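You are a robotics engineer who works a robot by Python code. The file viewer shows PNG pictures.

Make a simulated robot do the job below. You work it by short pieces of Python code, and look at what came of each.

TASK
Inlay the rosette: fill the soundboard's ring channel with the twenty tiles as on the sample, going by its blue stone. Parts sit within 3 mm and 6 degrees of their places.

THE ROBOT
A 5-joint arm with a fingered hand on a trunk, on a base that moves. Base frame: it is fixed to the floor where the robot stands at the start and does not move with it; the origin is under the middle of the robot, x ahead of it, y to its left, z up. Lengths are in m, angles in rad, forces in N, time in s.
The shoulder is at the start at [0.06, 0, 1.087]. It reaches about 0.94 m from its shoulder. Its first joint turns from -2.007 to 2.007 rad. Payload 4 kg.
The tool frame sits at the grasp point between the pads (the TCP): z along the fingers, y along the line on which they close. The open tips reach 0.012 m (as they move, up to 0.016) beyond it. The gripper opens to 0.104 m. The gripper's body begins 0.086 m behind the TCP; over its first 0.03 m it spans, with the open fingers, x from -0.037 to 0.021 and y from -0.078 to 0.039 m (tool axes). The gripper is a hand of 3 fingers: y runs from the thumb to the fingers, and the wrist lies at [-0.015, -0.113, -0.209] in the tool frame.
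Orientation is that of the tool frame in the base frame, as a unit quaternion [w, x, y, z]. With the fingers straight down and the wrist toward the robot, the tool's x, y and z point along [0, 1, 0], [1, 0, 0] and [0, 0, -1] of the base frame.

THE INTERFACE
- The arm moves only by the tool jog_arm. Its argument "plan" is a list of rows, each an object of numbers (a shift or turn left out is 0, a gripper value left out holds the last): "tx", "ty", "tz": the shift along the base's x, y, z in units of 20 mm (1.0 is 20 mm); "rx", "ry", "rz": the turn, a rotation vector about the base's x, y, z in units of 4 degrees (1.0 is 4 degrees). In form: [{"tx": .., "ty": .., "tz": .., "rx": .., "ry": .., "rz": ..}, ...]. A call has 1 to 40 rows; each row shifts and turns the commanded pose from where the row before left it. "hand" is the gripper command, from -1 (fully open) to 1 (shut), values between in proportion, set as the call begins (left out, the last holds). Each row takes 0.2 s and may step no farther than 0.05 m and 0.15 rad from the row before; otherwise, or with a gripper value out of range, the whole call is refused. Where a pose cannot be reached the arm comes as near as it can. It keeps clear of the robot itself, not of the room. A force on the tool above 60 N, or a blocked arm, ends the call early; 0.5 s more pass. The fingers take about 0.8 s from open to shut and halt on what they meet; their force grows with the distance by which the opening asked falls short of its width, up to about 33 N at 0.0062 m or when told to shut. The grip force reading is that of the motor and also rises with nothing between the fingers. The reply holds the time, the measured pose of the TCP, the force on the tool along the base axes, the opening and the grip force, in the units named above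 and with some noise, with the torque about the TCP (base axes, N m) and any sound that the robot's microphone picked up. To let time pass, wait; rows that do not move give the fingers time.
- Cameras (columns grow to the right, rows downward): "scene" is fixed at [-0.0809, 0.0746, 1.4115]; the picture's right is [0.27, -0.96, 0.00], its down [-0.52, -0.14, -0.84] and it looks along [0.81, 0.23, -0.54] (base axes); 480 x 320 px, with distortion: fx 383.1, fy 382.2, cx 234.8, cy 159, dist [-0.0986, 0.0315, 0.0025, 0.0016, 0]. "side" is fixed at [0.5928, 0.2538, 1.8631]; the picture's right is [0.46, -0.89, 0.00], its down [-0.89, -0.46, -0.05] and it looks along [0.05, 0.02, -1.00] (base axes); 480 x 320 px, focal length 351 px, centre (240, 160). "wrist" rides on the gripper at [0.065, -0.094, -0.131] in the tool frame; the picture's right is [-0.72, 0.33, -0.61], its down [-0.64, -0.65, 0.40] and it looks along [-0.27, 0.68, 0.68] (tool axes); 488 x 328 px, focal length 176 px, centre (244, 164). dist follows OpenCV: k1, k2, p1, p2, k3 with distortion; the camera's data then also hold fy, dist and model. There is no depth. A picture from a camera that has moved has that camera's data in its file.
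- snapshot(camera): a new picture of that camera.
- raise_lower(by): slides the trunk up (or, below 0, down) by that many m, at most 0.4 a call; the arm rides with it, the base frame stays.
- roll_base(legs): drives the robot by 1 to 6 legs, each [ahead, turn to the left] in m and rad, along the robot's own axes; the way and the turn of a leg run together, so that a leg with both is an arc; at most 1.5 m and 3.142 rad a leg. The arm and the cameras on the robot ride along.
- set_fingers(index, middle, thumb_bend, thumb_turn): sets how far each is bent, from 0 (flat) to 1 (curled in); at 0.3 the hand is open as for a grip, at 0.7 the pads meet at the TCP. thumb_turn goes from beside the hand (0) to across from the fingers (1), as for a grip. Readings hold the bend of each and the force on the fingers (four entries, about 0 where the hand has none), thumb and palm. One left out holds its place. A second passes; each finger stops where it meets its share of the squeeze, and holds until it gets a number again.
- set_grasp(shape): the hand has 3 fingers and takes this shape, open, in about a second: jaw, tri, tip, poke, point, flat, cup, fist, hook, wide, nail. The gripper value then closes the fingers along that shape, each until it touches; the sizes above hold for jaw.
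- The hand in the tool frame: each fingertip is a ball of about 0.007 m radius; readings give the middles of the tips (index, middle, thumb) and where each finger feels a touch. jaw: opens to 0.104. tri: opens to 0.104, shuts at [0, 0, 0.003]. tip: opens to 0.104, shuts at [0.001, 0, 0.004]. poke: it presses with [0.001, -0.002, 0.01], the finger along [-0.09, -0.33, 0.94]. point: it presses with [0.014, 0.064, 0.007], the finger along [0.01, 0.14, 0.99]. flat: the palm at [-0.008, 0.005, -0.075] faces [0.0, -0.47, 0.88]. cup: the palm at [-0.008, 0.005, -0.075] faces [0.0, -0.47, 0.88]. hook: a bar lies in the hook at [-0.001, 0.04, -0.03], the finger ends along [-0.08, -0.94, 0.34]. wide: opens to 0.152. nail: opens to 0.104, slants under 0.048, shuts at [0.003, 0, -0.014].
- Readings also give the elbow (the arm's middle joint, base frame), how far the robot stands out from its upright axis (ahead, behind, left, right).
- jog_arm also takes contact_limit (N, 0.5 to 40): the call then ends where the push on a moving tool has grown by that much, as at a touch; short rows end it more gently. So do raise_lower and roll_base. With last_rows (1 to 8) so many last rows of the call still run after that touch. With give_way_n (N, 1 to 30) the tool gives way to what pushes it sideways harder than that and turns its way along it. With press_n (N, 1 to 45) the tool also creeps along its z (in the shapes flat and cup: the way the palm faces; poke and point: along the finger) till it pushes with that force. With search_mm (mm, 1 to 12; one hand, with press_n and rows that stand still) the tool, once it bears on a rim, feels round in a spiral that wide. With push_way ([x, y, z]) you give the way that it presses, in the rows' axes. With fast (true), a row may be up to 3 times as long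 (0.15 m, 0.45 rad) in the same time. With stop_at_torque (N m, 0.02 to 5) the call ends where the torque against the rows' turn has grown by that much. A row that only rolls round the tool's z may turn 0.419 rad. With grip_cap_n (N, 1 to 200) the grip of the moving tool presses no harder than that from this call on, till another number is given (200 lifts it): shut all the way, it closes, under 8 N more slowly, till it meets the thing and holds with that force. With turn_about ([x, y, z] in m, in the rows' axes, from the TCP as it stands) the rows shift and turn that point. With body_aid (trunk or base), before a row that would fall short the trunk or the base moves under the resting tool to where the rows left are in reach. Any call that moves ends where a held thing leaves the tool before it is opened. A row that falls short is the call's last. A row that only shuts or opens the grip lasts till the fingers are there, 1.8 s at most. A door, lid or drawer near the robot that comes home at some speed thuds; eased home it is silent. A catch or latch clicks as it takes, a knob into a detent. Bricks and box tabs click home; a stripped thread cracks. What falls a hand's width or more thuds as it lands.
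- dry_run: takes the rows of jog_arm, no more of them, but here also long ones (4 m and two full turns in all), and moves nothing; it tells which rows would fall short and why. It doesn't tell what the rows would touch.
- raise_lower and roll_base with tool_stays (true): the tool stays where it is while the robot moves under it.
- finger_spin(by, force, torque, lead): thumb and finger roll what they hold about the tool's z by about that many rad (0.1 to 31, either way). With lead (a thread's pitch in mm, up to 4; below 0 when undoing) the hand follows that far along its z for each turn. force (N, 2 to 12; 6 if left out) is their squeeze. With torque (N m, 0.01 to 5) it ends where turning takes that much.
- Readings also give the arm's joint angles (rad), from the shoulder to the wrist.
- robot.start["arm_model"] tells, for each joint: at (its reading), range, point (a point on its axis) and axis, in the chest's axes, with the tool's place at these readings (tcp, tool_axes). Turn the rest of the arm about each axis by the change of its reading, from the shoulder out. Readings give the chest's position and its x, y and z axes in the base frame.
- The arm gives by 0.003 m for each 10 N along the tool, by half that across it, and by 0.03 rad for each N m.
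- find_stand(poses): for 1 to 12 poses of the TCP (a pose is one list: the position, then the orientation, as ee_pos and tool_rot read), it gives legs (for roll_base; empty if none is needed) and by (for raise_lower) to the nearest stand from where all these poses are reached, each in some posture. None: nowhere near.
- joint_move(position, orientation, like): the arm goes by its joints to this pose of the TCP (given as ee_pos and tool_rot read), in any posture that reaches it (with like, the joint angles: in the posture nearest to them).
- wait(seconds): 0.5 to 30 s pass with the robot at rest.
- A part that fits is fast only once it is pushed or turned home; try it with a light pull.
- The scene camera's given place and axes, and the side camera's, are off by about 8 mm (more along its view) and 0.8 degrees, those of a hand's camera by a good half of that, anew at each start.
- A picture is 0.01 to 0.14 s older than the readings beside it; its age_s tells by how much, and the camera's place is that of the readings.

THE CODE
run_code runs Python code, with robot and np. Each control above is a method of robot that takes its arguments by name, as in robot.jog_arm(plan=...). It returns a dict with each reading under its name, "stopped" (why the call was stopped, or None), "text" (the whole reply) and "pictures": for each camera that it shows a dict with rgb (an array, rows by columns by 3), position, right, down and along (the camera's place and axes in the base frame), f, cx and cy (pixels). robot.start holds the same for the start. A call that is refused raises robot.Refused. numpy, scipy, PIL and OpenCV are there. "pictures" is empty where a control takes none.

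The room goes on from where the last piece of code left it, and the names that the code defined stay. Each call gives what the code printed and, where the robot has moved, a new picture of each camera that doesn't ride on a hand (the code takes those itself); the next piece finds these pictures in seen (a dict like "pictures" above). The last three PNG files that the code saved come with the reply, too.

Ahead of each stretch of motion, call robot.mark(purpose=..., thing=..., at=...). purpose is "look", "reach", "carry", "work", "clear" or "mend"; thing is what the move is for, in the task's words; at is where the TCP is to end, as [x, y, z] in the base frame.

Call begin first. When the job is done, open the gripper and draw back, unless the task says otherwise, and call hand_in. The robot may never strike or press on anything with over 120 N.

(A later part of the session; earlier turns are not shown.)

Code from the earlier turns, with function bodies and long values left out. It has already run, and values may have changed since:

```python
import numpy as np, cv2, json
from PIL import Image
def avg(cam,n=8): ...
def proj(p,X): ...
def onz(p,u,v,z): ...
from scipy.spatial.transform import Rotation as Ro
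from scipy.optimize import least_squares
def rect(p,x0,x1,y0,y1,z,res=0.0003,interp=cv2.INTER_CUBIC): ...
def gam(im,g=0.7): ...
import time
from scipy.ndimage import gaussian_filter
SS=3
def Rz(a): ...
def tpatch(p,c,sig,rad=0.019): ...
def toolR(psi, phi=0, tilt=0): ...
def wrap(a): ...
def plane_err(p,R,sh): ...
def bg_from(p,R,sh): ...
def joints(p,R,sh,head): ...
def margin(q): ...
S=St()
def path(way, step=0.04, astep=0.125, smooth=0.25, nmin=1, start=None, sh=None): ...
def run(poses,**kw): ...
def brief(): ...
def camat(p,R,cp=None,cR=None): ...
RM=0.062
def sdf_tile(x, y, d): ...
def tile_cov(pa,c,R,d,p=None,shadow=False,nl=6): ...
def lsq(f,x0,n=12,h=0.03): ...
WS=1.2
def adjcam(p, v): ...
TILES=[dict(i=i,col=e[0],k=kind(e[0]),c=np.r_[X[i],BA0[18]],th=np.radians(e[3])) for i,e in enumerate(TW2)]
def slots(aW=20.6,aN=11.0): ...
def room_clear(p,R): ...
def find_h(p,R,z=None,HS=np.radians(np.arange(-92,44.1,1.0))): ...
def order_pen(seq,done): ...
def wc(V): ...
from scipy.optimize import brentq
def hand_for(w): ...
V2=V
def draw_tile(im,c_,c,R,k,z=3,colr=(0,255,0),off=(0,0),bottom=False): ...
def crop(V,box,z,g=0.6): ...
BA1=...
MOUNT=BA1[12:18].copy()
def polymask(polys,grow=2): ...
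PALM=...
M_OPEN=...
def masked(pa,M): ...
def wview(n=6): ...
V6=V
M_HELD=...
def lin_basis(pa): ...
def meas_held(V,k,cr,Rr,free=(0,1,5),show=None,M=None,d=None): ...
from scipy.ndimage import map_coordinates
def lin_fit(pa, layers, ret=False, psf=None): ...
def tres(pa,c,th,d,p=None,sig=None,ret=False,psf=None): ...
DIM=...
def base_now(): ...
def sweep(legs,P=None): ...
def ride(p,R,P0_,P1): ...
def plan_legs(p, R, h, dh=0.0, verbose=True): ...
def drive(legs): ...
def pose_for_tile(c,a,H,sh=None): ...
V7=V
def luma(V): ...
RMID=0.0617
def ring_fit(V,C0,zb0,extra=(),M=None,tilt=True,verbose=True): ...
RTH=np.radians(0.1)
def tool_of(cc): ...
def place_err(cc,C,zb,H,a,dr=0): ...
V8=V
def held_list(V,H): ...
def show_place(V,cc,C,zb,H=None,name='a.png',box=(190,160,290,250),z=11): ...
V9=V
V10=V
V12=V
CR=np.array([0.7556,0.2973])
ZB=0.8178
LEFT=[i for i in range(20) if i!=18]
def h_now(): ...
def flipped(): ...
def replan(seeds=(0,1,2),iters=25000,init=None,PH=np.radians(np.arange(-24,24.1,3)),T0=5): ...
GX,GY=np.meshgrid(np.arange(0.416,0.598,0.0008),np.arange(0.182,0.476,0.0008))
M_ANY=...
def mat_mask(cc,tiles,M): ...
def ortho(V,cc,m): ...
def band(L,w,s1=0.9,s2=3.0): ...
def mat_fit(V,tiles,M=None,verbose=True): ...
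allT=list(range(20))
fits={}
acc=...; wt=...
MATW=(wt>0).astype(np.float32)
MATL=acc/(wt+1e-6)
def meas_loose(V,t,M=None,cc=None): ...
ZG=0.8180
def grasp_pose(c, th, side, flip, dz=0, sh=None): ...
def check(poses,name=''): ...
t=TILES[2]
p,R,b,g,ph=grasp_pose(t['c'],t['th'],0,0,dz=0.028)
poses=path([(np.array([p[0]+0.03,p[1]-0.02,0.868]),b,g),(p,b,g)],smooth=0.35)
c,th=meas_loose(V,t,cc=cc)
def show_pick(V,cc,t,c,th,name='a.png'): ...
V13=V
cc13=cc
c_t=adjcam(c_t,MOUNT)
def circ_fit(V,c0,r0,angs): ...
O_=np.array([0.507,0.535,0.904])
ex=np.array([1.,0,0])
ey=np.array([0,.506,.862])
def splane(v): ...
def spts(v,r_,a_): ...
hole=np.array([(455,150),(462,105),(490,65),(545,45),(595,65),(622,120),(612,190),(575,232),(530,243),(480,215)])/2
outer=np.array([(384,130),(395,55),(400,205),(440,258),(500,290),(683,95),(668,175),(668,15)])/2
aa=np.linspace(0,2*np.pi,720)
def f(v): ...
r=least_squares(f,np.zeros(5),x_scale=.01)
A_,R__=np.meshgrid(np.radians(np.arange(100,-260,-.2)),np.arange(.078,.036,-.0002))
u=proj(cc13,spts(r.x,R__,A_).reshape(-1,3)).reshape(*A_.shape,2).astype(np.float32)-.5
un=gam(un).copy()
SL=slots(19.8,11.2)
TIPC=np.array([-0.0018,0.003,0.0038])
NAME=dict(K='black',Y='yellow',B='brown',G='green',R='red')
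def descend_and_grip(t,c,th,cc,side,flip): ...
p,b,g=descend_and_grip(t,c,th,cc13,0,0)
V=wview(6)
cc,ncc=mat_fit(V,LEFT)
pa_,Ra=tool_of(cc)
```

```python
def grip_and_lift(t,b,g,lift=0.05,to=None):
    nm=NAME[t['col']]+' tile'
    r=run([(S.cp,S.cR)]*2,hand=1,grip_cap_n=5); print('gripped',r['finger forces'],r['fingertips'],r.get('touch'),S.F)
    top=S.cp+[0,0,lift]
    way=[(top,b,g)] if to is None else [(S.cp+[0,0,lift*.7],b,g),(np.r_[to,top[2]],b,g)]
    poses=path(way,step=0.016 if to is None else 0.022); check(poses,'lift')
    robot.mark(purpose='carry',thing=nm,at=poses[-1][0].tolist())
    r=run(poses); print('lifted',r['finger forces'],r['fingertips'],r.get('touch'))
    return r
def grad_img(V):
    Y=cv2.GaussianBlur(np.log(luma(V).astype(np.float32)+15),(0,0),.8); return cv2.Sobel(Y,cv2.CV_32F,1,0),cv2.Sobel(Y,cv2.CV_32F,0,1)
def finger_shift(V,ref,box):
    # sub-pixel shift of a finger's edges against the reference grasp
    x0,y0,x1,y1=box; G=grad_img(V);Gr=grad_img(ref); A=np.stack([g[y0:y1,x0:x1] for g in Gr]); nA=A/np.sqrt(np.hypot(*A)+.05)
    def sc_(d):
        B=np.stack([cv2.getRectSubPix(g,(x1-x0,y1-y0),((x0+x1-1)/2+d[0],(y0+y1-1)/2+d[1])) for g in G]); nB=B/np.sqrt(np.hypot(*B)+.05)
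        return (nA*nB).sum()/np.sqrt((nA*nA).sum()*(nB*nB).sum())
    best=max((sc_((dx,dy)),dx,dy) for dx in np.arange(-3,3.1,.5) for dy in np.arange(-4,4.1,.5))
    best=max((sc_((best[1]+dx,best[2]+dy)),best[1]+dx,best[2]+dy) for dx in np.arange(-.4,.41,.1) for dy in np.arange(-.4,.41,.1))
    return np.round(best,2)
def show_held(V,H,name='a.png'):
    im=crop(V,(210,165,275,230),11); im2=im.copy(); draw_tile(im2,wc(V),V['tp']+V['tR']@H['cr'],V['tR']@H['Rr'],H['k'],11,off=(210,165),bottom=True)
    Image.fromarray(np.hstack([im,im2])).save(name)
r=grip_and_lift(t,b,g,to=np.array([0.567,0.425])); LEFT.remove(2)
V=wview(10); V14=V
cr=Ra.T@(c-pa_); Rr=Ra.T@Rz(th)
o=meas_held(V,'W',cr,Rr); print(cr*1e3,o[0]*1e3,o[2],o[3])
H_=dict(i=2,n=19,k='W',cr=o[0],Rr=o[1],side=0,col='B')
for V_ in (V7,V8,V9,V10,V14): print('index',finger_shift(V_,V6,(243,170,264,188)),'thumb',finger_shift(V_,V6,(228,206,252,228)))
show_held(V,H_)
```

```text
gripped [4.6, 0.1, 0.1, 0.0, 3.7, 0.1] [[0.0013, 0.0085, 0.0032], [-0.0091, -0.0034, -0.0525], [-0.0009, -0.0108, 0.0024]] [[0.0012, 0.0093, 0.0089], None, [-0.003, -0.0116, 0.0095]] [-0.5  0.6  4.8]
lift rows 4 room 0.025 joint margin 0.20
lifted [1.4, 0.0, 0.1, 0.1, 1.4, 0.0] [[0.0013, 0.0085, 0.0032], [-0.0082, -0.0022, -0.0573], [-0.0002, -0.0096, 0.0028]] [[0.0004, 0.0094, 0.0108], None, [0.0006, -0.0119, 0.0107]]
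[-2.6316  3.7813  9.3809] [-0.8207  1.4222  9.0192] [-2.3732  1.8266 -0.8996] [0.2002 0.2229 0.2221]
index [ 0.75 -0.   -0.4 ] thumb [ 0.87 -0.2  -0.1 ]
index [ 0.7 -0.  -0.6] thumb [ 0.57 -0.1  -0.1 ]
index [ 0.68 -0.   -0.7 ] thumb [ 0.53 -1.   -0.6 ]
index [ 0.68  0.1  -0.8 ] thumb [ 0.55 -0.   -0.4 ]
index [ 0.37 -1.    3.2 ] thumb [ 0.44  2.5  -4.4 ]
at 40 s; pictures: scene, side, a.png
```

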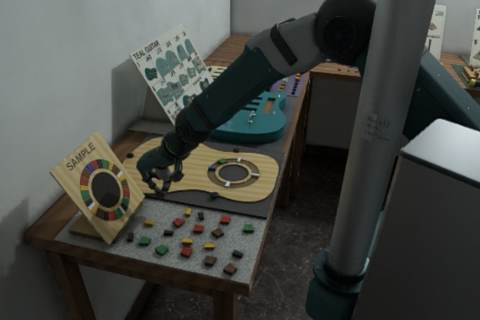

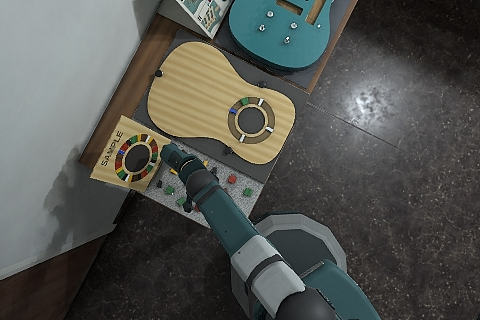

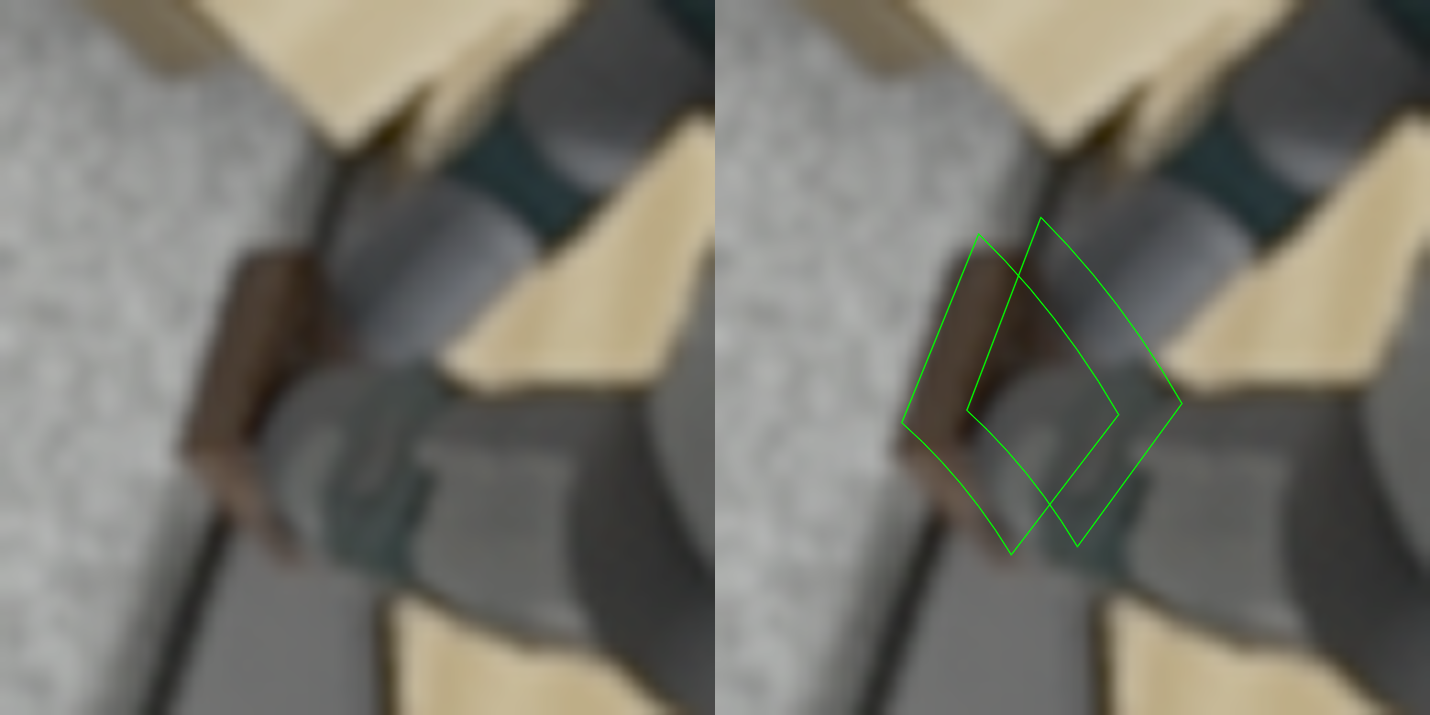

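```python
g11=lambda P:[(210+x/11,165+y/11) for x,y in P]
M_NAIL=polymask([g11([(262,440),(275,390),(320,368),(420,360),(470,388),(650,385),(715,380),(715,680),(520,650),(400,580),(330,560),(290,520)]),
 g11([(325,290),(340,235),(440,165),(520,90),(600,0),(715,0),(715,110),(600,215),(450,350),(380,365),(345,345)]),PALM],grow=1.0)
def hres(pa,c,R,d,ret=False):
    sil,top=tile_cov(pa,c,R,d); u,v=lin_basis(pa); side=sil-top
    # the side toward the camera's left and the end toward the thumb get their own shades
    if getattr(pa,'split',False):
        o=R.T@(pa.p['position']-c); sx=np.sign(o[0]); sy=np.sign(o[1]); hw=d[2]+sx*d[0]*np.tan(d[1]); xx=np.sqrt((RM+sx*d[0])**2-hw**2)-RM
        e=proj(pa.p,np.array([[xx,sy*hw,1e-3],[xx,sy*hw,-1e-3],[0,sy*d[2],0]])@R.T+c); n=np.array([e[0,1]-e[1,1],e[1,0]-e[0,0]]); n/=np.linalg.norm(n); n*=np.sign(n@(e[2]-e[0]))
        k=np.clip(.5+((pa.U-e[0,0])*n[0]+(pa.V-e[0,1])*n[1])*SS,0,1); sides=[(side*k,[1,v*.3]),(side*(1-k),[1])]
    else: sides=[(side,[1,v*.3])]
    return lin_fit(pa,[(1-sil,[1,u,v]),(top,[1,u,v,u*u*.3,u*v*.3,v*v*.3])]+sides,ret)
_tp=tpatch
def tpatch(*a,**k):
    pa=_tp(*a,**k); pa.split=True; return pa
down=Ra.T@[0,0,-1.]; cr1=cr+down*0.0038; print(cr1*1e3)
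bgm=polymask([g11([(300,250),(330,130),(470,0),(600,0),(400,250)]),g11([(440,350),(715,100),(715,400),(470,400)]),g11([(215,515),(240,530),(150,715),(90,715)])],grow=1)
for free in [(0,1,5),(0,1,3,5),(0,1,4,5),(0,1,3,4,5)]:
    o=meas_held(V14,'W',cr1,Rr,free,M=M_NAIL*bgm,show='b.png' if free==(0,1,5) else None); print(free,o[0]*1e3,o[2],o[3],o[4])
    if free==(0,1,5): H_.update(cr=o[0],Rr=o[1])
show_held(V14,H_)
print('tile top under balls:',S.tips[[0,2],2]+.0059)
```

```text
[-1.8652  3.7991 13.1029]
(0, 1, 5) [-1.5529  0.9211 13.052 ] [-2.879   0.2917  0.0099] [0.0819 0.0495 0.0741] 2270.293968193258
(0, 1, 3, 5) [ 0.1432 -0.2305 12.7087] [-4.0452  2.0129  3.4252  0.4182] [0.0948 0.1205 0.1645 0.0844] 1900.6790976244222
(0, 1, 4, 5) [-1.5571  1.143  13.0518] [-2.657   0.2894 -0.352   0.1621] [0.1094 0.0492 0.1787 0.1252] 2254.7474679850197
(0, 1, 3, 4, 5) [ 0.9946 -0.7804 12.5362] [-4.6024  2.8771  4.4959  0.2896  0.3237] [0.1233 0.1393 0.1593 0.1155 0.1214] 1866.8139368863608
tile top under balls: [0.0091 0.0087]
at 40 s; pictures: b.png, a.png
```

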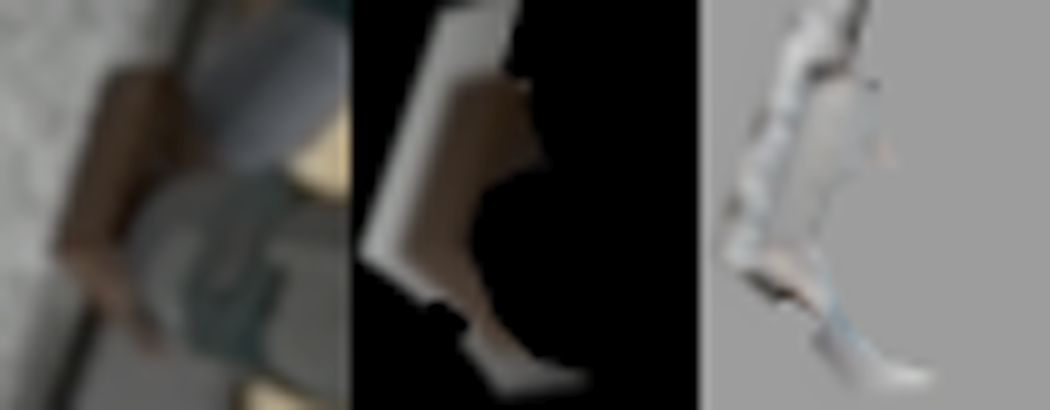

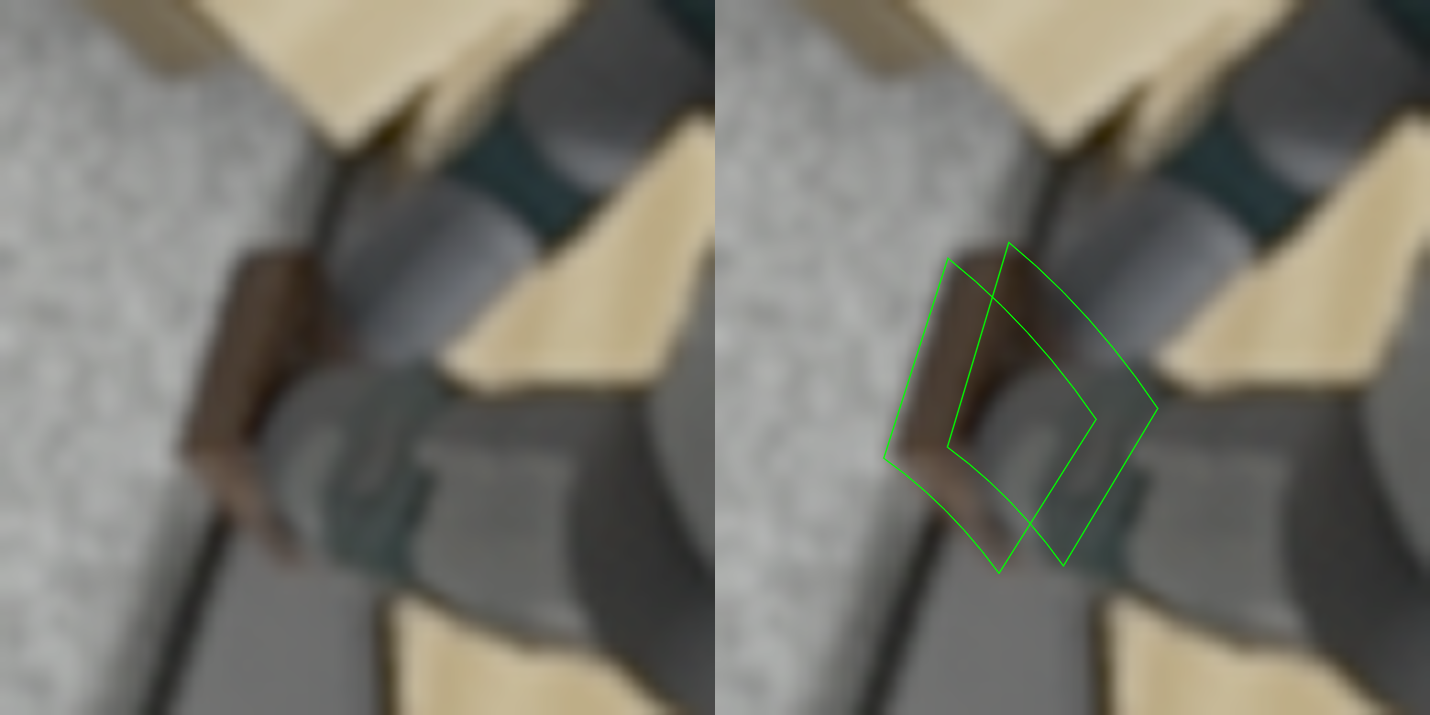

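```python
def slot_a(n): return SL[n]['a']+RTH
def stand_for(p,R,href):
    hs=find_h(p,R,HS=np.radians(np.arange(-97,48.1,1.0))); assert hs,'no stand'
    return min(hs,key=lambda o:abs(o[0]-href))
def sweep_clear(legs,p,R):
    P=base_now(); return min(room_clear(*ride(p,R,P,Q)) for Q in sweep(legs))
def tile_tool_pose(H,a,hz):
    c=np.r_[CR+RMID*np.array([np.cos(a),np.sin(a)]),ZB+0.004+hz]; R=Rz(a)@H['Rr'].T; return c-R@H['cr'],R,c
def carry_drive(H,href):
    p,R,c=tile_tool_pose(H,slot_a(H['n']),0); h,fl,turn=stand_for(p,R,np.radians(href))
    legs,E,cst=plan_legs(p,R,h,np.radians(20)*turn); cl=sweep_clear(legs,S.p,S.R); print('h',np.degrees(h),'hand clearance',cl); assert cl>0.012 and cst<50
    robot.mark(purpose='carry',thing=NAME[H['col']]+' tile',at=ride(S.p,S.R,base_now(),E)[0].tolist())
    r=drive(legs); print(r['finger forces'],r['fingertips']); return r
def to_hover(H,hz,a=None,step=0.035):
    a=slot_a(H['n']) if a is None else a
    c=np.r_[CR+RMID*np.array([np.cos(a),np.sin(a)]),ZB+0.004+hz]; p,R,b,g,e=pose_for_tile(c,a,H); print('tile roll %.1f deg'%np.degrees(e))
    v=S.cp[:2]-p[:2]; L=np.linalg.norm(v); via=np.r_[p[:2]+v/L*min(0.02,L/2),max(p[2]+0.014,min(S.cp[2],p[2]+0.03))]
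    poses=path([(via,b,g),(p,b,g)],step=step,smooth=0.3); check(poses,'carry')
    robot.mark(purpose='carry',thing=NAME[H['col']]+' tile',at=p.tolist())
    r=run(poses); print(r['finger forces'],r['fingertips'],S.F); return r
S.cp=(V14['tp']+V14['ee'])/2
carry_drive(H_,12)
to_hover(H_,0.012)
V=wview(10); V15=V; a=slot_a(19)
C,zb,cc=ring_fit(V,CR,ZB,held_list(V,H_),M=M_NAIL*M_HELD); place_err(cc,C,zb,H_,a)
show_place(V,cc,C,zb,H_); Image.fromarray(crop(V,(190,160,290,250),11)).save('b.png')
```

```text
legs [[0.401, 0.743]] end [ 0.6757 -0.2208] 12.7 clear 0.066 margin 0.61 cost 0.2
h 12.128053281943975 hand clearance 0.05194122444401757
drove: off by mm [ 0.6 -3.1] deg -0.81 stopped None
[1.4, 0.0, 0.0, 0.0, 1.3, 0.1] [[0.0013, 0.0085, 0.0032], [-0.0082, -0.0022, -0.0573], [-0.0002, -0.0096, 0.0028]]
tile roll 0.1 deg
carry rows 9 room 0.082 joint margin 0.24
STOPPED stopped in row 4: the held thing left the tool; the commanded pose is now the measured one
[0.0, 0.1, 0.0, 0.0, 0.1, 0.0] [[0.0019, 0.0059, 0.0042], [-0.0085, -0.0048, -0.0473], [0.0001, -0.0076, 0.0028]] [-0.2  0.1 -1.3]
Traceback (most recent call last):
  File "code50", line 26, in <module>
    C,zb,cc=ring_fit(V,CR,ZB,held_list(V,H_),M=M_NAIL*M_HELD); place_err(cc,C,zb,H_,a)
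            ~~~~~~~~^^^^^^^^^^^^^^^^^^^^^^^^^^^^^^^^^^^^^^^^^
  File "code35", line 9, in ring_fit
    if verbose: print('ring',v.round(2),'n',len(r.fun),'mad',np.median(np.abs(r.fun)).round(3),'sd',(np.sqrt(np.diag(np.linalg.inv(r.jac.T@r.jac)))*.3).round(2))
                                                                                                                     ~~~~~~~~~~~~~^^^^^^^^^^^^^^^
numpy.linalg.LinAlgError: Singular matrix
at 44 s; pictures: scene, side
```

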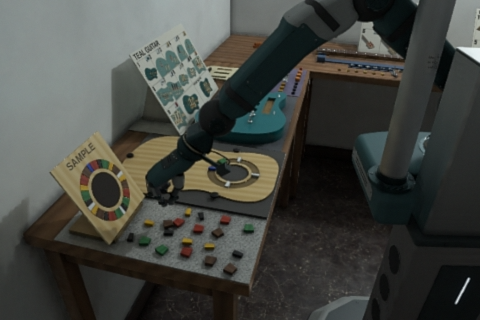

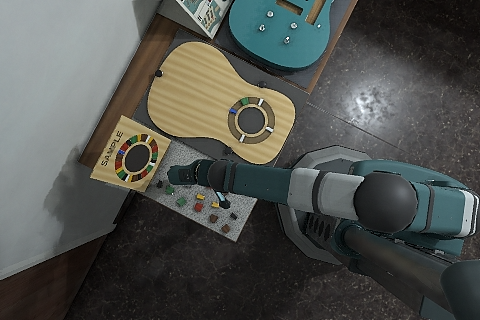

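```python
print(S.r['text'])
cc,ncc=mat_fit(V15,LEFT); cc15=cc
def draw_all(im,cc,z,off=(0,0)):
    for i in LEFT:
        if (TILES[i]['c']-cc['position'])@cc['along']>0.04: draw_tile(im,cc,TILES[i]['c'],Rz(TILES[i]['th']),TILES[i]['k'],z,off=off)
im=crop(V15,(0,0,488,328),3); draw_all(im,cc,3); Image.fromarray(im).save('a.png')
sv=avg('scene',4); im=crop(sv,(110,185,270,290),8); draw_all(im,adjcam(sv,BA1[:6]),8,(110,185)); Image.fromarray(im).save('b.png')
```

```text
clock: 43.6
ee_pos: [0.5341, 0.3944, 0.8645]
tool_rot: [0.097, -0.282, 0.954, 0.03]
wrist_force: [-0.2, 0.1, -1.3]
wrist_torque: [-0.03, -0.02, 0.02]
grip_width: 0.0001
finger_force: 3.6
shape: tip
bend: [0.69, 0.93, 0.7, 1.0]
finger forces: [0.0, 0.1, 0.0, 0.0, 0.1, 0.0]
fingertips: [[0.0019, 0.0059, 0.0042], [-0.0085, -0.0048, -0.0473], [0.0001, -0.0076, 0.0028]]
joint angles: [-1.679, 0.744, 0.0, 1.667, 0.0, 0.056, -0.326]
elbow: [0.6571, 0.0299, 1.3102]
joints allow a turn about the tool's z of: [0.0, 0.0]
trunk travel left (down, up): [-0.6, 0.39]
robot x, y, heading: [0.676, -0.2272, 0.208]
stands out: [0.286, 0.286, 0.679, 0.326]
chest position: [0.6764, -0.2241, 1.086]
chest axes: [[0.9785, 0.2063, -0.0006], [-0.2063, 0.9785, -0.0001], [0.0006, 0.0002, 1.0]]
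stopped in row 4: the held thing left the tool; the commanded pose is now the measured one
mat: shift [ 1.9  -2.21  0.04] turn [-0.16  0.11 -0.03] ncc 0.76 n 17519
at 44 s; pictures: a.png, b.png
```

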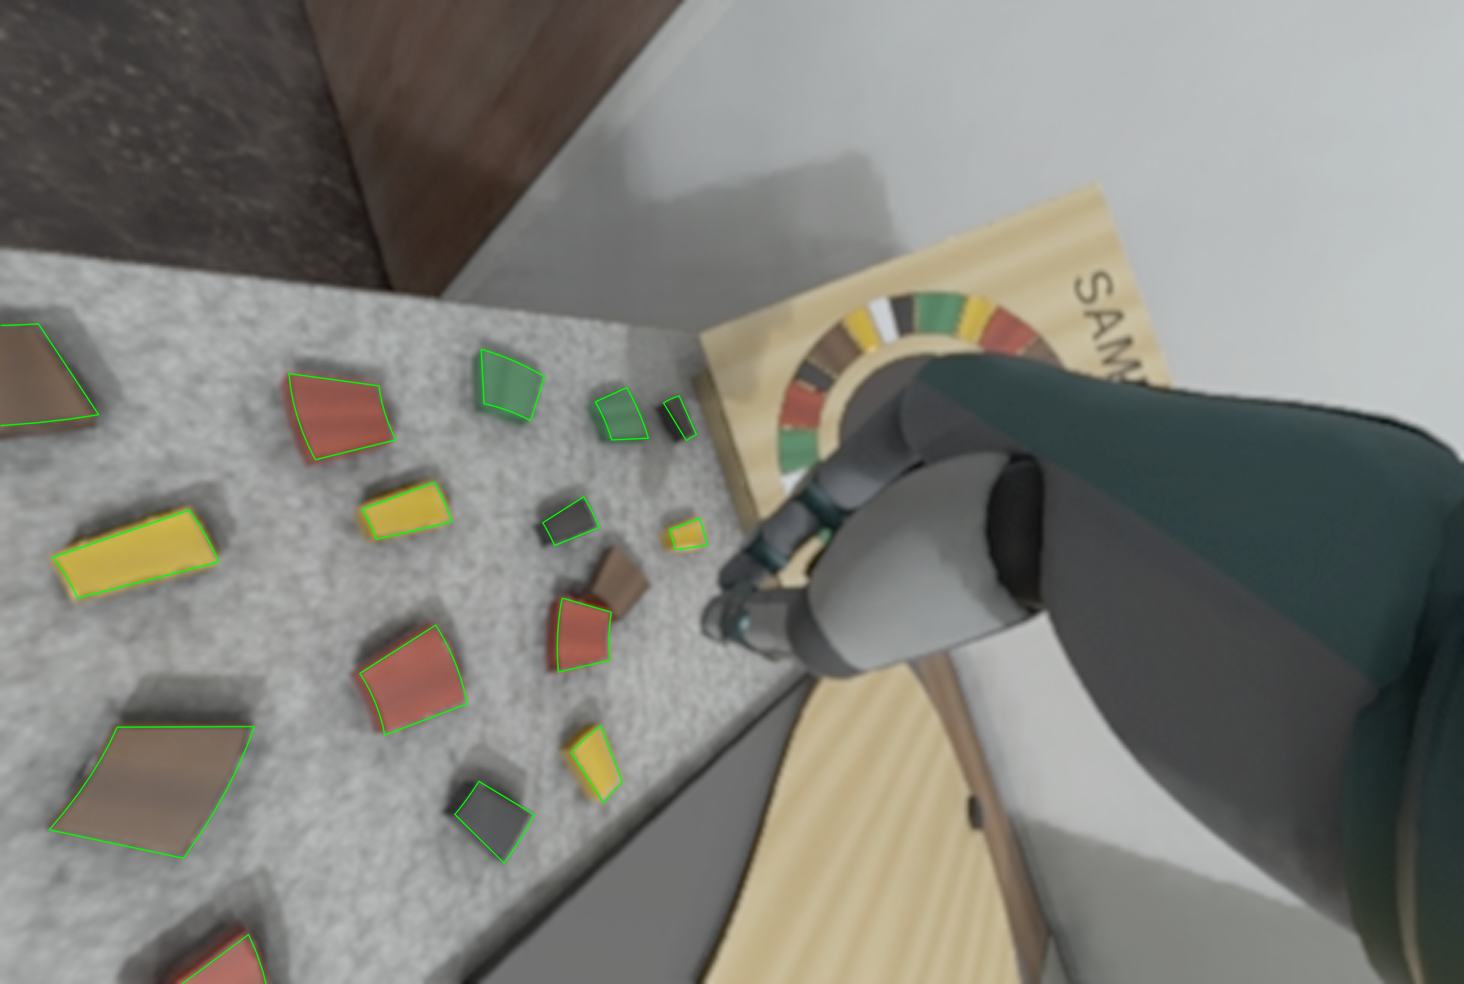

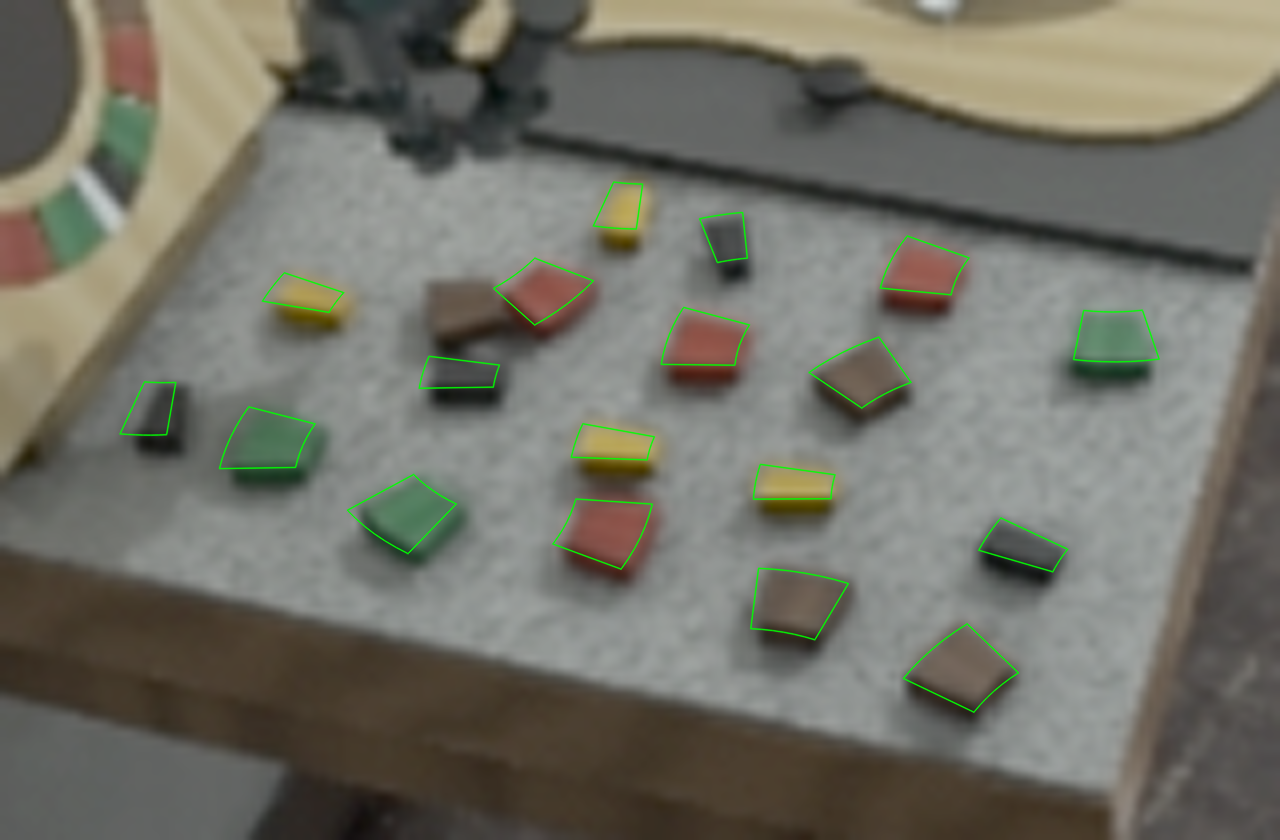

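```python
c=onz(cc15,616/3,585/3,0.811); c[2]=0.809
mk=M_OPEN*M_NAIL*polymask([[(563/3,597/3),(612/3,610/3),(612/3,662/3),(550/3,675/3),(548/3,610/3)]],1)*polymask([[(540/3,520/3),(585/3,495/3),(600/3,528/3),(552/3,548/3)]],1)
out=[]
for th in np.radians(np.arange(0,360,30)):
    tt=dict(c=c,th=th,k='W'); c2,th2=meas_loose(V15,tt,mk,cc15); pa=masked(tpatch(cc15,c,WS,rad=.018),mk); r=tres(pa,c2,th2,DIM['W']); out.append((r@r,c2,np.degrees(th2)%360))
out.sort(key=lambda o:o[0])
for o in out[:8]: print(round(o[0]),o[1],round(o[2],1))
TILES[2]['c'],TILES[2]['th']=out[0][1],np.radians(out[0][2]); LEFT.append(2)
for i in (5,6,7,10,11,1,3,4,0): c2,th2=meas_loose(V15,TILES[i],M_OPEN*M_NAIL,cc15); print(i,((c2-TILES[i]['c'])*1e3).round(1),round(np.degrees(th2-TILES[i]['th']),1))
im=gam(rect(cc15,0.47,0.57,0.345,0.425,0.813,0.0001)); Image.fromarray(im).save('a.png')
def blockers(i,half=0.0225,need=0.0085):
    t=TILES[i]; u=np.array([np.cos(t['th']),np.sin(t['th'])]); P=np.array([t['c'][:2]+s_*u for s_ in(-half-.002,-half,-.0165,.0165,half,half+.002)]); out={}
    for j in LEFT:
        if j==i: continue
        L=(P-TILES[j]['c'][:2])@Rz(TILES[j]['th'])[:2,:2]; d=sdf_tile(L[:,0],L[:,1],DIM[TILES[j]['k']]).min()
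        if d<need: out[j]=round(d*1e3,1)
    return out
print({i:blockers(i) for i in LEFT if blockers(i)})
```

```text
9063 [0.5229 0.3951 0.809 ] 119.1
9064 [0.5229 0.3951 0.809 ] 119.1
9077 [0.5229 0.3953 0.809 ] 119.3
10194 [0.5226 0.3958 0.809 ] 213.9
10196 [0.5226 0.3958 0.809 ] 214.1
10213 [0.5226 0.3956 0.809 ] 213.4
14802 [0.5235 0.3936 0.809 ] 25.6
14820 [0.5234 0.3937 0.809 ] 25.1
5 [-0.3  0.1  0. ] -1.8
6 [-0.6  0.4  0. ] 1.4
7 [-0.7 -0.1  0. ] -0.5
10 [-0.1  0.2  0. ] 0.1
11 [-0.1  0.3  0. ] 1.3
1 [-0.1 -0.   0. ] -0.5
3 [-0.6 -0.2  0. ] -2.5
4 [-0.5  0.1  0. ] 0.3
0 [-0.5 -1.   0. ] -4.6
{3: {0: np.float64(4.2)}, 6: {2: np.float64(5.6)}, 12: {11: np.float64(8.1)}, 2: {6: np.float64(-9.0)}}
at 44 s; pictures: a.png
```

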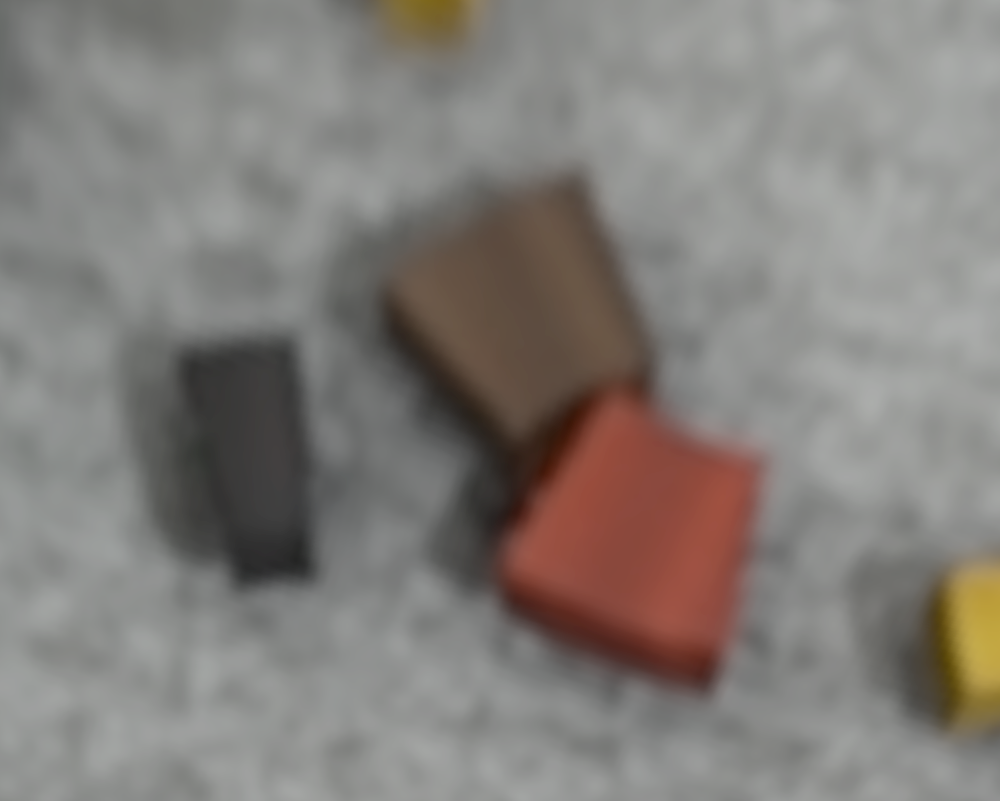

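```python
AFTER={3:[0],2:[6]}
_order_pen=order_pen
def order_pen(seq,done):
    pen=_order_pen(seq,done); left=set(i for i,n in seq)
    for i,n in seq:
        left.discard(i)
        if any(j in left for j in AFTER.get(i,())): pen+=40
    return pen
c2,th2=meas_loose(V15,TILES[6],M_OPEN*M_NAIL*polymask([[(590/3,595/3),(612/3,548/3),(650/3,585/3),(620/3,618/3)]],.5),cc15); print((c2-TILES[6]['c'])*1e3,np.degrees(th2))
t0=time.time(); PLAN=replan(seeds=(0,1,2,3)); print(time.time()-t0)
```

```text
[-0.4386  0.5374  0.    ] 247.81095555937682
[np.float64(115.4), np.float64(116.6), np.float64(115.4), np.float64(118.0)]
cost 115.36350318806598 pen 0
tile  9 Y   97 -> slot  5 ( 350) side 0 lean   12  h   12   ->  -82  
tile  0 K  195 -> slot 15 ( 170) side 1 lean   12  h  -82 t ->  -85  
tile  7 Y  190 -> slot 14 ( 190) side 1 lean    3  h  -85   ->  -74  
tile 19 G  196 -> slot 10 ( 256) side 1 lean   -6  h  -76   ->   -6  
tile  6 R  247 -> slot 11 ( 236) side 1 lean   18  h   -6   ->    4  
tile  2 B  119 -> slot 19 ( 104) side 0 lean  -12  h    6   ->   12  
tile  1 Y   87 -> slot  3 (  30) side 0 lean   15  h   12   ->  -25  
tile 16 B   64 -> slot  6 ( 335) side 0 lean   21  h  -17   ->  -87  
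tile 12 B    3 -> slot  4 (  14) side 0 lean    0  h  -87   ->  -73  
tile 11 K   28 -> slot  1 (  60) side 0 lean   -3  h  -71   ->  -20  
tile 10 R   95 -> slot  0 (  76) side 0 lean  -12  h  -20   ->  -18  
tile 15 R   87 -> slot 18 ( 124) side 0 lean   -9  h  -17   ->   33  
tile  5 K  102 -> slot  9 ( 280) side 0 lean    9  h   16   ->   30f 
tile  8 R  271 -> slot  7 ( 315) side 0 lean   -9  h  -29f  ->   44f 
tile 17 K   78 -> slot 12 ( 221) side 1 lean    9  h  -17f  ->  -25  
tile 13 Y  100 -> slot 17 ( 139) side 0 lean  -15  h  -22   ->   39  
tile  4 G  156 -> slot  8 ( 295) side 0 lean  -15  h   36   ->   23f 
tile 14 B   52 -> slot 13 ( 205) side 1 lean    9  h  -35f  ->  -44  
tile  3 G   97 -> slot 16 ( 155) side 0 lean  -24  h  -43 t ->   41  
90.80927610397339
at 44 s; pictures: none, as the robot has not moved
```

```python
def g_contact(ph): return 0.805+0.0079+0.0082*(np.cos(ph)-1)+0.0045*abs(np.sin(ph))-0.0002
PRESS=0.0004
def grasp_pose(c,th,side,flip,dz=0,sh=None):
    sh=S.sh if sh is None else sh
    def P(ph):
        R=toolR(th+side*np.pi,ph); return np.r_[c[:2],g_contact(ph)-PRESS+dz]-R@TIPC,R
    ph=brentq(lambda ph:plane_err(*P(ph),sh),-.9,.9); p,R=P(ph); b,g,_=bg_from(p,R,sh); assert (abs(g)>1.8)==bool(flip)
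    return p,R,b,g,ph
def draw_tile(im,c_,c,R,k,z=3,colr=(0,255,0),off=(0,0),bottom=False,_f=draw_tile):
    if (c-c_['position'])@c_['along']>0.05: _f(im,c_,c,R,k,z,colr,off,bottom)
def others_mask(cc,i):
    m=np.ones((328,488))
    for j in LEFT:
        if j!=i and np.linalg.norm(TILES[j]['c']-TILES[i]['c'])<0.04:
            t=TILES[j];d=DIM[t['k']];o=np.array([[-d[0]-.0008,-d[2]+d[0]*np.tan(d[1])],[d[0],-d[2]-d[0]*np.tan(d[1])],[d[0],d[2]+d[0]*np.tan(d[1])],[-d[0]-.0008,d[2]-d[0]*np.tan(d[1])]])
            P=np.vstack([np.c_[o,np.full(4,z)] for z in(-.004,.004)])@Rz(t['th']).T+t['c']; m=m*polymask([cv2.convexHull(proj(cc,P).astype(np.float32))[:,0]],1.5)
    return m
def look_at_tile(t):
    V=wview(8); cc,ncc=mat_fit(V,LEFT); assert ncc>0.5
    c,th=meas_loose(V,t,M_OPEN*others_mask(cc,t['i']),cc); print('tile moved',((c-t['c'])*1e3).round(1),round(np.degrees(wrap(th-t['th'])),1),'arm off',((tool_of(cc)[0]-S.cp)*1e3).round(1))
    if np.linalg.norm(c-t['c'])<0.0012 and abs(wrap(th-t['th']))<np.radians(5): c=(c+t['c'])/2; th=t['th']+wrap(th-t['th'])*.4
    return V,cc,c,th
def at_tile_view(t,c,th):
    V=wview(6); cc,ncc=mat_fit(V,LEFT); pa_,Ra=tool_of(cc); ball=pa_+Ra@TIPC; ph=np.arcsin(Ra[2,0]); u=Ra[:2,1]/np.linalg.norm(Ra[:2,1]); d=c[:2]-ball[:2]
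    print('tile from pinch: along %.1f across %.1f mm, yaw %.1f; ball over contact height %.2f mm'%(d@u*1e3,(u[0]*d[1]-u[1]*d[0])*1e3,(np.degrees(th-np.arctan2(u[1],u[0]))+90)%180-90,(ball[2]-g_contact(ph))*1e3))
    show_pick(V,cc,t,c,th); return V,cc,pa_,Ra,ball[2]-g_contact(ph)
t=TILES[9]; S.cp=tool_of(cc15)[0]
p,R,b,g,ph=grasp_pose(t['c'],t['th'],0,0,dz=0.028); print(np.degrees(ph))
poses=path([(p,b,g)],step=0.025,astep=0.11); check(poses)
robot.mark(purpose='reach',thing='yellow tile',at=p.tolist())
r=run(poses,hand=hand_for(0.030))
V,cc,c,th=look_at_tile(t)
p,b,g=descend_and_grip(t,c,th,cc,0,0)
Vg,ccg,pa_,Ra,hz=at_tile_view(t,c,th); print(S.r['fingertips'])
```

```text
11.895948482417069
 rows 7 room 0.090 joint margin 0.20
mat: shift [ 0.24 -1.66  0.93] turn [-0.23  0.05 -0.09] ncc 0.66 n 11352
tile moved [0.2 0.1 0. ] 1.2 arm off [-2.7  0.7  1.4]
down rows 4 room 0.114 joint margin 0.20
at tile: lean 11.6 F [-0.3 -1.4  2. ] [0.0, 0.0, 0.0, 0.0, 1.3, 0.0] [None, None, [-0.0065, -0.0236, 0.0103]]
mat: shift [ 0.85 -2.87  0.71] turn [-0.22  0.03 -0.04] ncc 0.64 n 11214
tile from pinch: along 1.7 across 0.5 mm, yaw 0.3; ball over contact height -0.89 mm
[[-0.0002, 0.0214, 0.0037], [-0.0076, -0.0031, -0.047], [-0.0008, -0.0231, 0.0033]]
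at 46 s; pictures: scene, side, a.png
```

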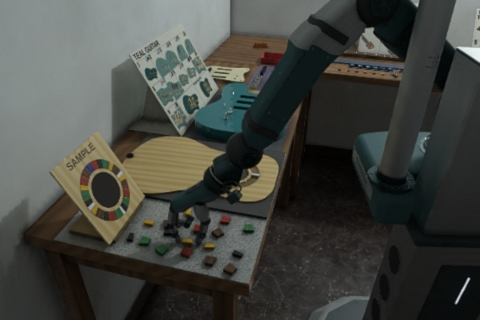

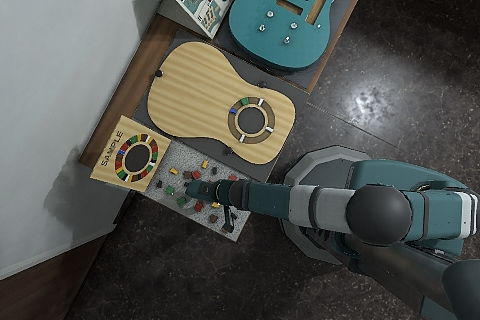

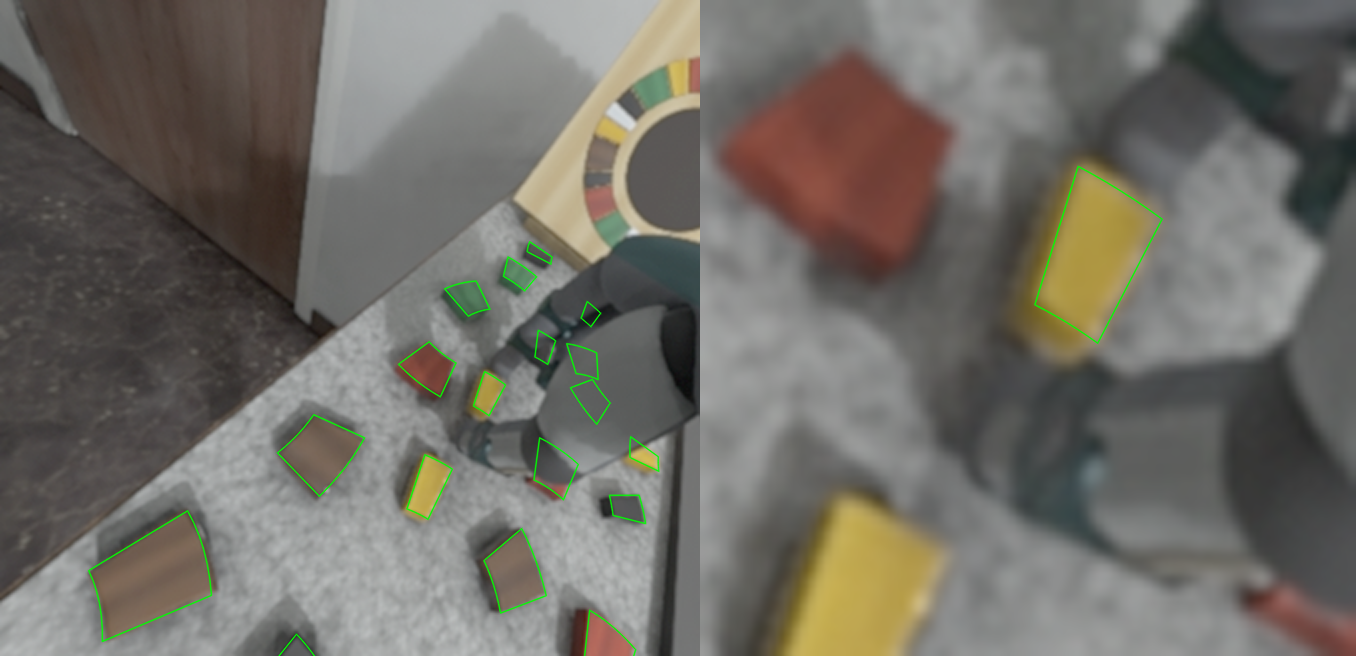

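```python
def grip_and_lift(t,b,g,lift=0.045,to=None,dz=0.0):
    nm=NAME[t['col']]+' tile'; p=S.cp+[0,0,dz]
    r=run([(p,S.cR)]*2,hand=1,grip_cap_n=5); sep=S.tips[0,1]-S.tips[2,1]; print('gripped: spacing %.1f'%(sep*1e3),r['finger forces'],r['fingertips'],r.get('touch'),S.F)
    assert sep>0.0295,'tips too close'
    top=S.cp+[0,0,lift]
    way=[(top,b,g)] if to is None else [(S.cp+[0,0,lift*.7],b,g),(np.r_[to,top[2]],b,g)]
    poses=path(way,step=0.016 if to is None else 0.022); check(poses,'lift')
    robot.mark(purpose='carry',thing=nm,at=poses[-1][0].tolist())
    r=run(poses); sep=S.tips[0,1]-S.tips[2,1]; print('lifted: spacing %.1f'%(sep*1e3),r['finger forces'],r['fingertips'],r.get('touch'))
    LEFT.remove(t['i']); return r
def measure_in_hand(t,n,side,c,th,pa_,Ra):
    V=wview(10); cr=Ra.T@(c-pa_); Rr=Ra.T@Rz(th); cr[1]=0.0034
    o=meas_held(V,t['k'],cr,Rr); print('in hand: before',(cr*1e3).round(1),'fit',(o[0]*1e3).round(2),'yaw change %.1f'%np.degrees(o[2][2]/10),'sd',o[3].round(2))
    print('index',finger_shift(V,V7,(243,170,264,188)),'thumb',finger_shift(V,V7,(228,206,252,228)))
    H=dict(i=t['i'],n=n,k=t['k'],cr=o[0],Rr=o[1],side=side,col=t['col'],cr0=cr,Rr0=Rr); show_held(V,H,'b.png'); return V,H
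r=grip_and_lift(t,b,g)
V,H_=measure_in_hand(t,5,0,c,th,pa_,Ra)
```

```text
gripped: spacing 33.2 [2.8, 0.0, 0.1, 0.0, 4.4, 0.0] [[-0.0002, 0.0158, 0.0036], [-0.0088, -0.0029, -0.0541], [0.0, -0.0174, 0.003]] [[-0.0009, 0.0104, 0.0052], None, [-0.001, -0.0131, 0.006]] [-0.2  0.1  2.4]
lift rows 4 room 0.118 joint margin 0.20
lifted: spacing 32.2 [2.8, 0.0, 0.0, 0.0, 2.6, 0.1] [[0.0001, 0.0148, 0.0042], [-0.0088, -0.0029, -0.0541], [0.0, -0.0174, 0.003]] [[0.0001, 0.0094, 0.0049], None, [-0.0009, -0.0109, 0.0054]]
in hand: before [-2.   3.4  7.4] fit [-1.63  1.62  7.47] yaw change -2.4 sd [0.13 0.08 0.12]
index [ 0.91 -0.5  -0.3 ] thumb [ 0.65 -0.7   1.4 ]
at 49 s; pictures: scene, side, b.png
```

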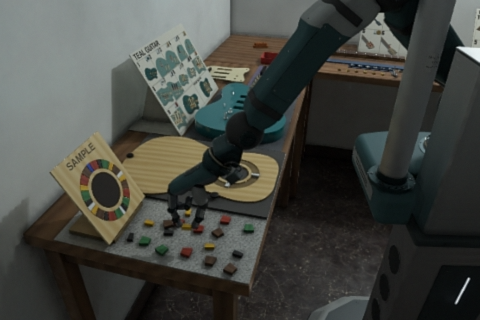

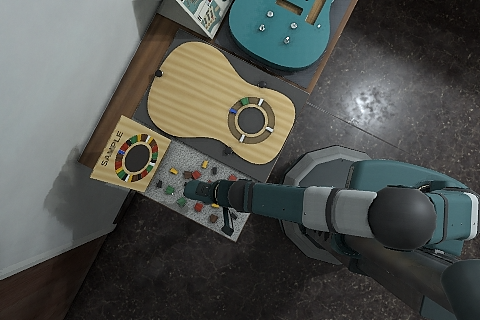

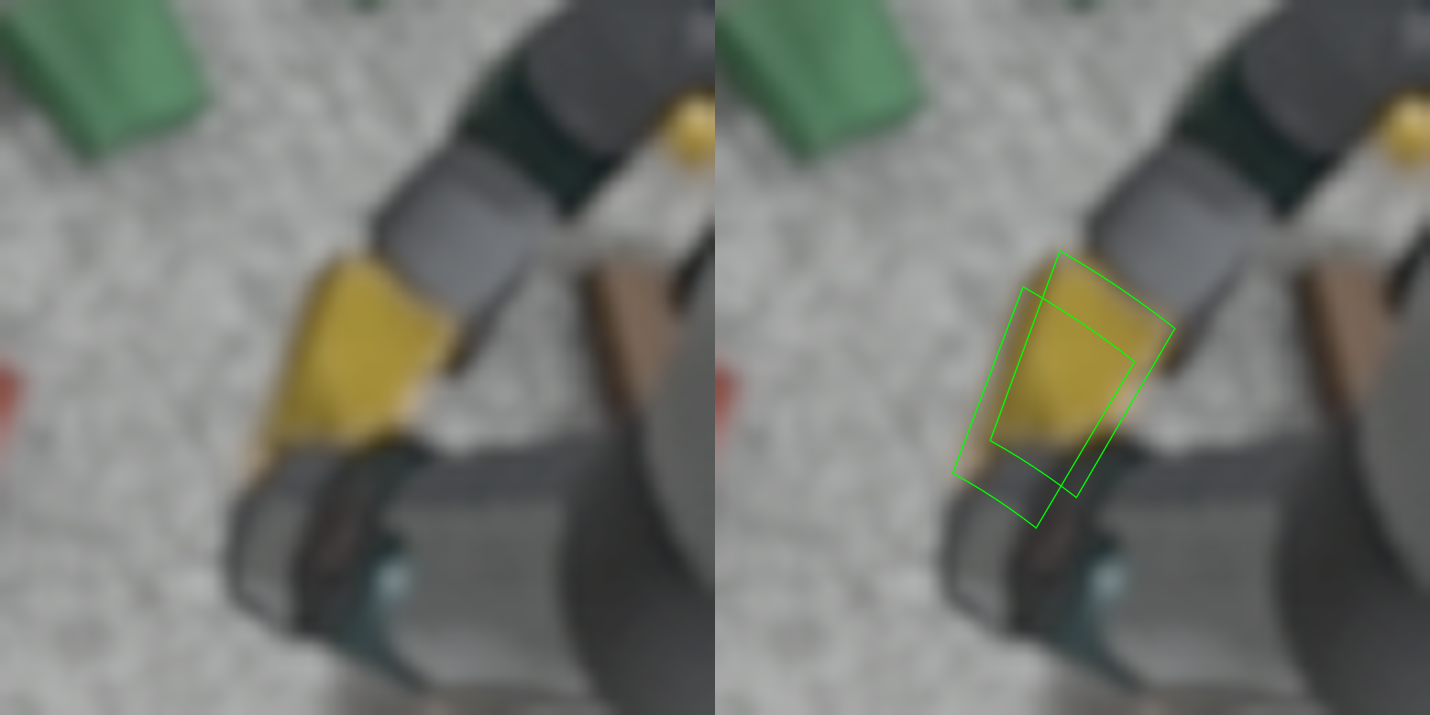

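```python
VH=V
def tile_shift(V,ref): return finger_shift(V,ref,(232,186,252,204))
carry_drive(H_,-82)
V=wview(8); o=meas_held(V,H_['k'],H_['cr'],H_['Rr']); print((o[0]*1e3).round(2),o[2].round(2),tile_shift(V,VH),S.r.get('touch'))
print('index',finger_shift(V,V7,(243,170,264,188)),'thumb',finger_shift(V,V7,(228,206,252,228)))
show_held(V,H_,'b.png'); brief()
```

```text
legs [[-0.877, -1.589]] end [0.0199 0.212 ] -79.1 clear 0.050 margin 0.44 cost 0.3
h -78.68303814234429 hand clearance 0.09451749295061167
drove: off by mm [21.7  1.3] deg -1.63 stopped None
[2.7, 0.0, 0.0, 0.0, 2.5, 0.1] [[0.0001, 0.0148, 0.0042], [-0.0088, -0.0029, -0.0541], [0.0, -0.0174, 0.003]]
[-1.18  2.66  7.56] [1.03 0.5  0.48] [0.46 2.   1.9 ] [[0.0001, 0.0102, 0.0052], None, [-0.0005, -0.0106, 0.0052]]
index [0.82 0.1  0.2 ] thumb [ 0.55 -0.4   1.3 ]
t 54.0 p [0.6019 0.3832 0.8604] err mm [ 1.6  3.8 -0.3] rot err deg [-0.03  0.07  0.06] F [-0.4  0.3 -0.1] w 0.0158 ff 2.9
at 54 s; pictures: scene, side, b.png
```

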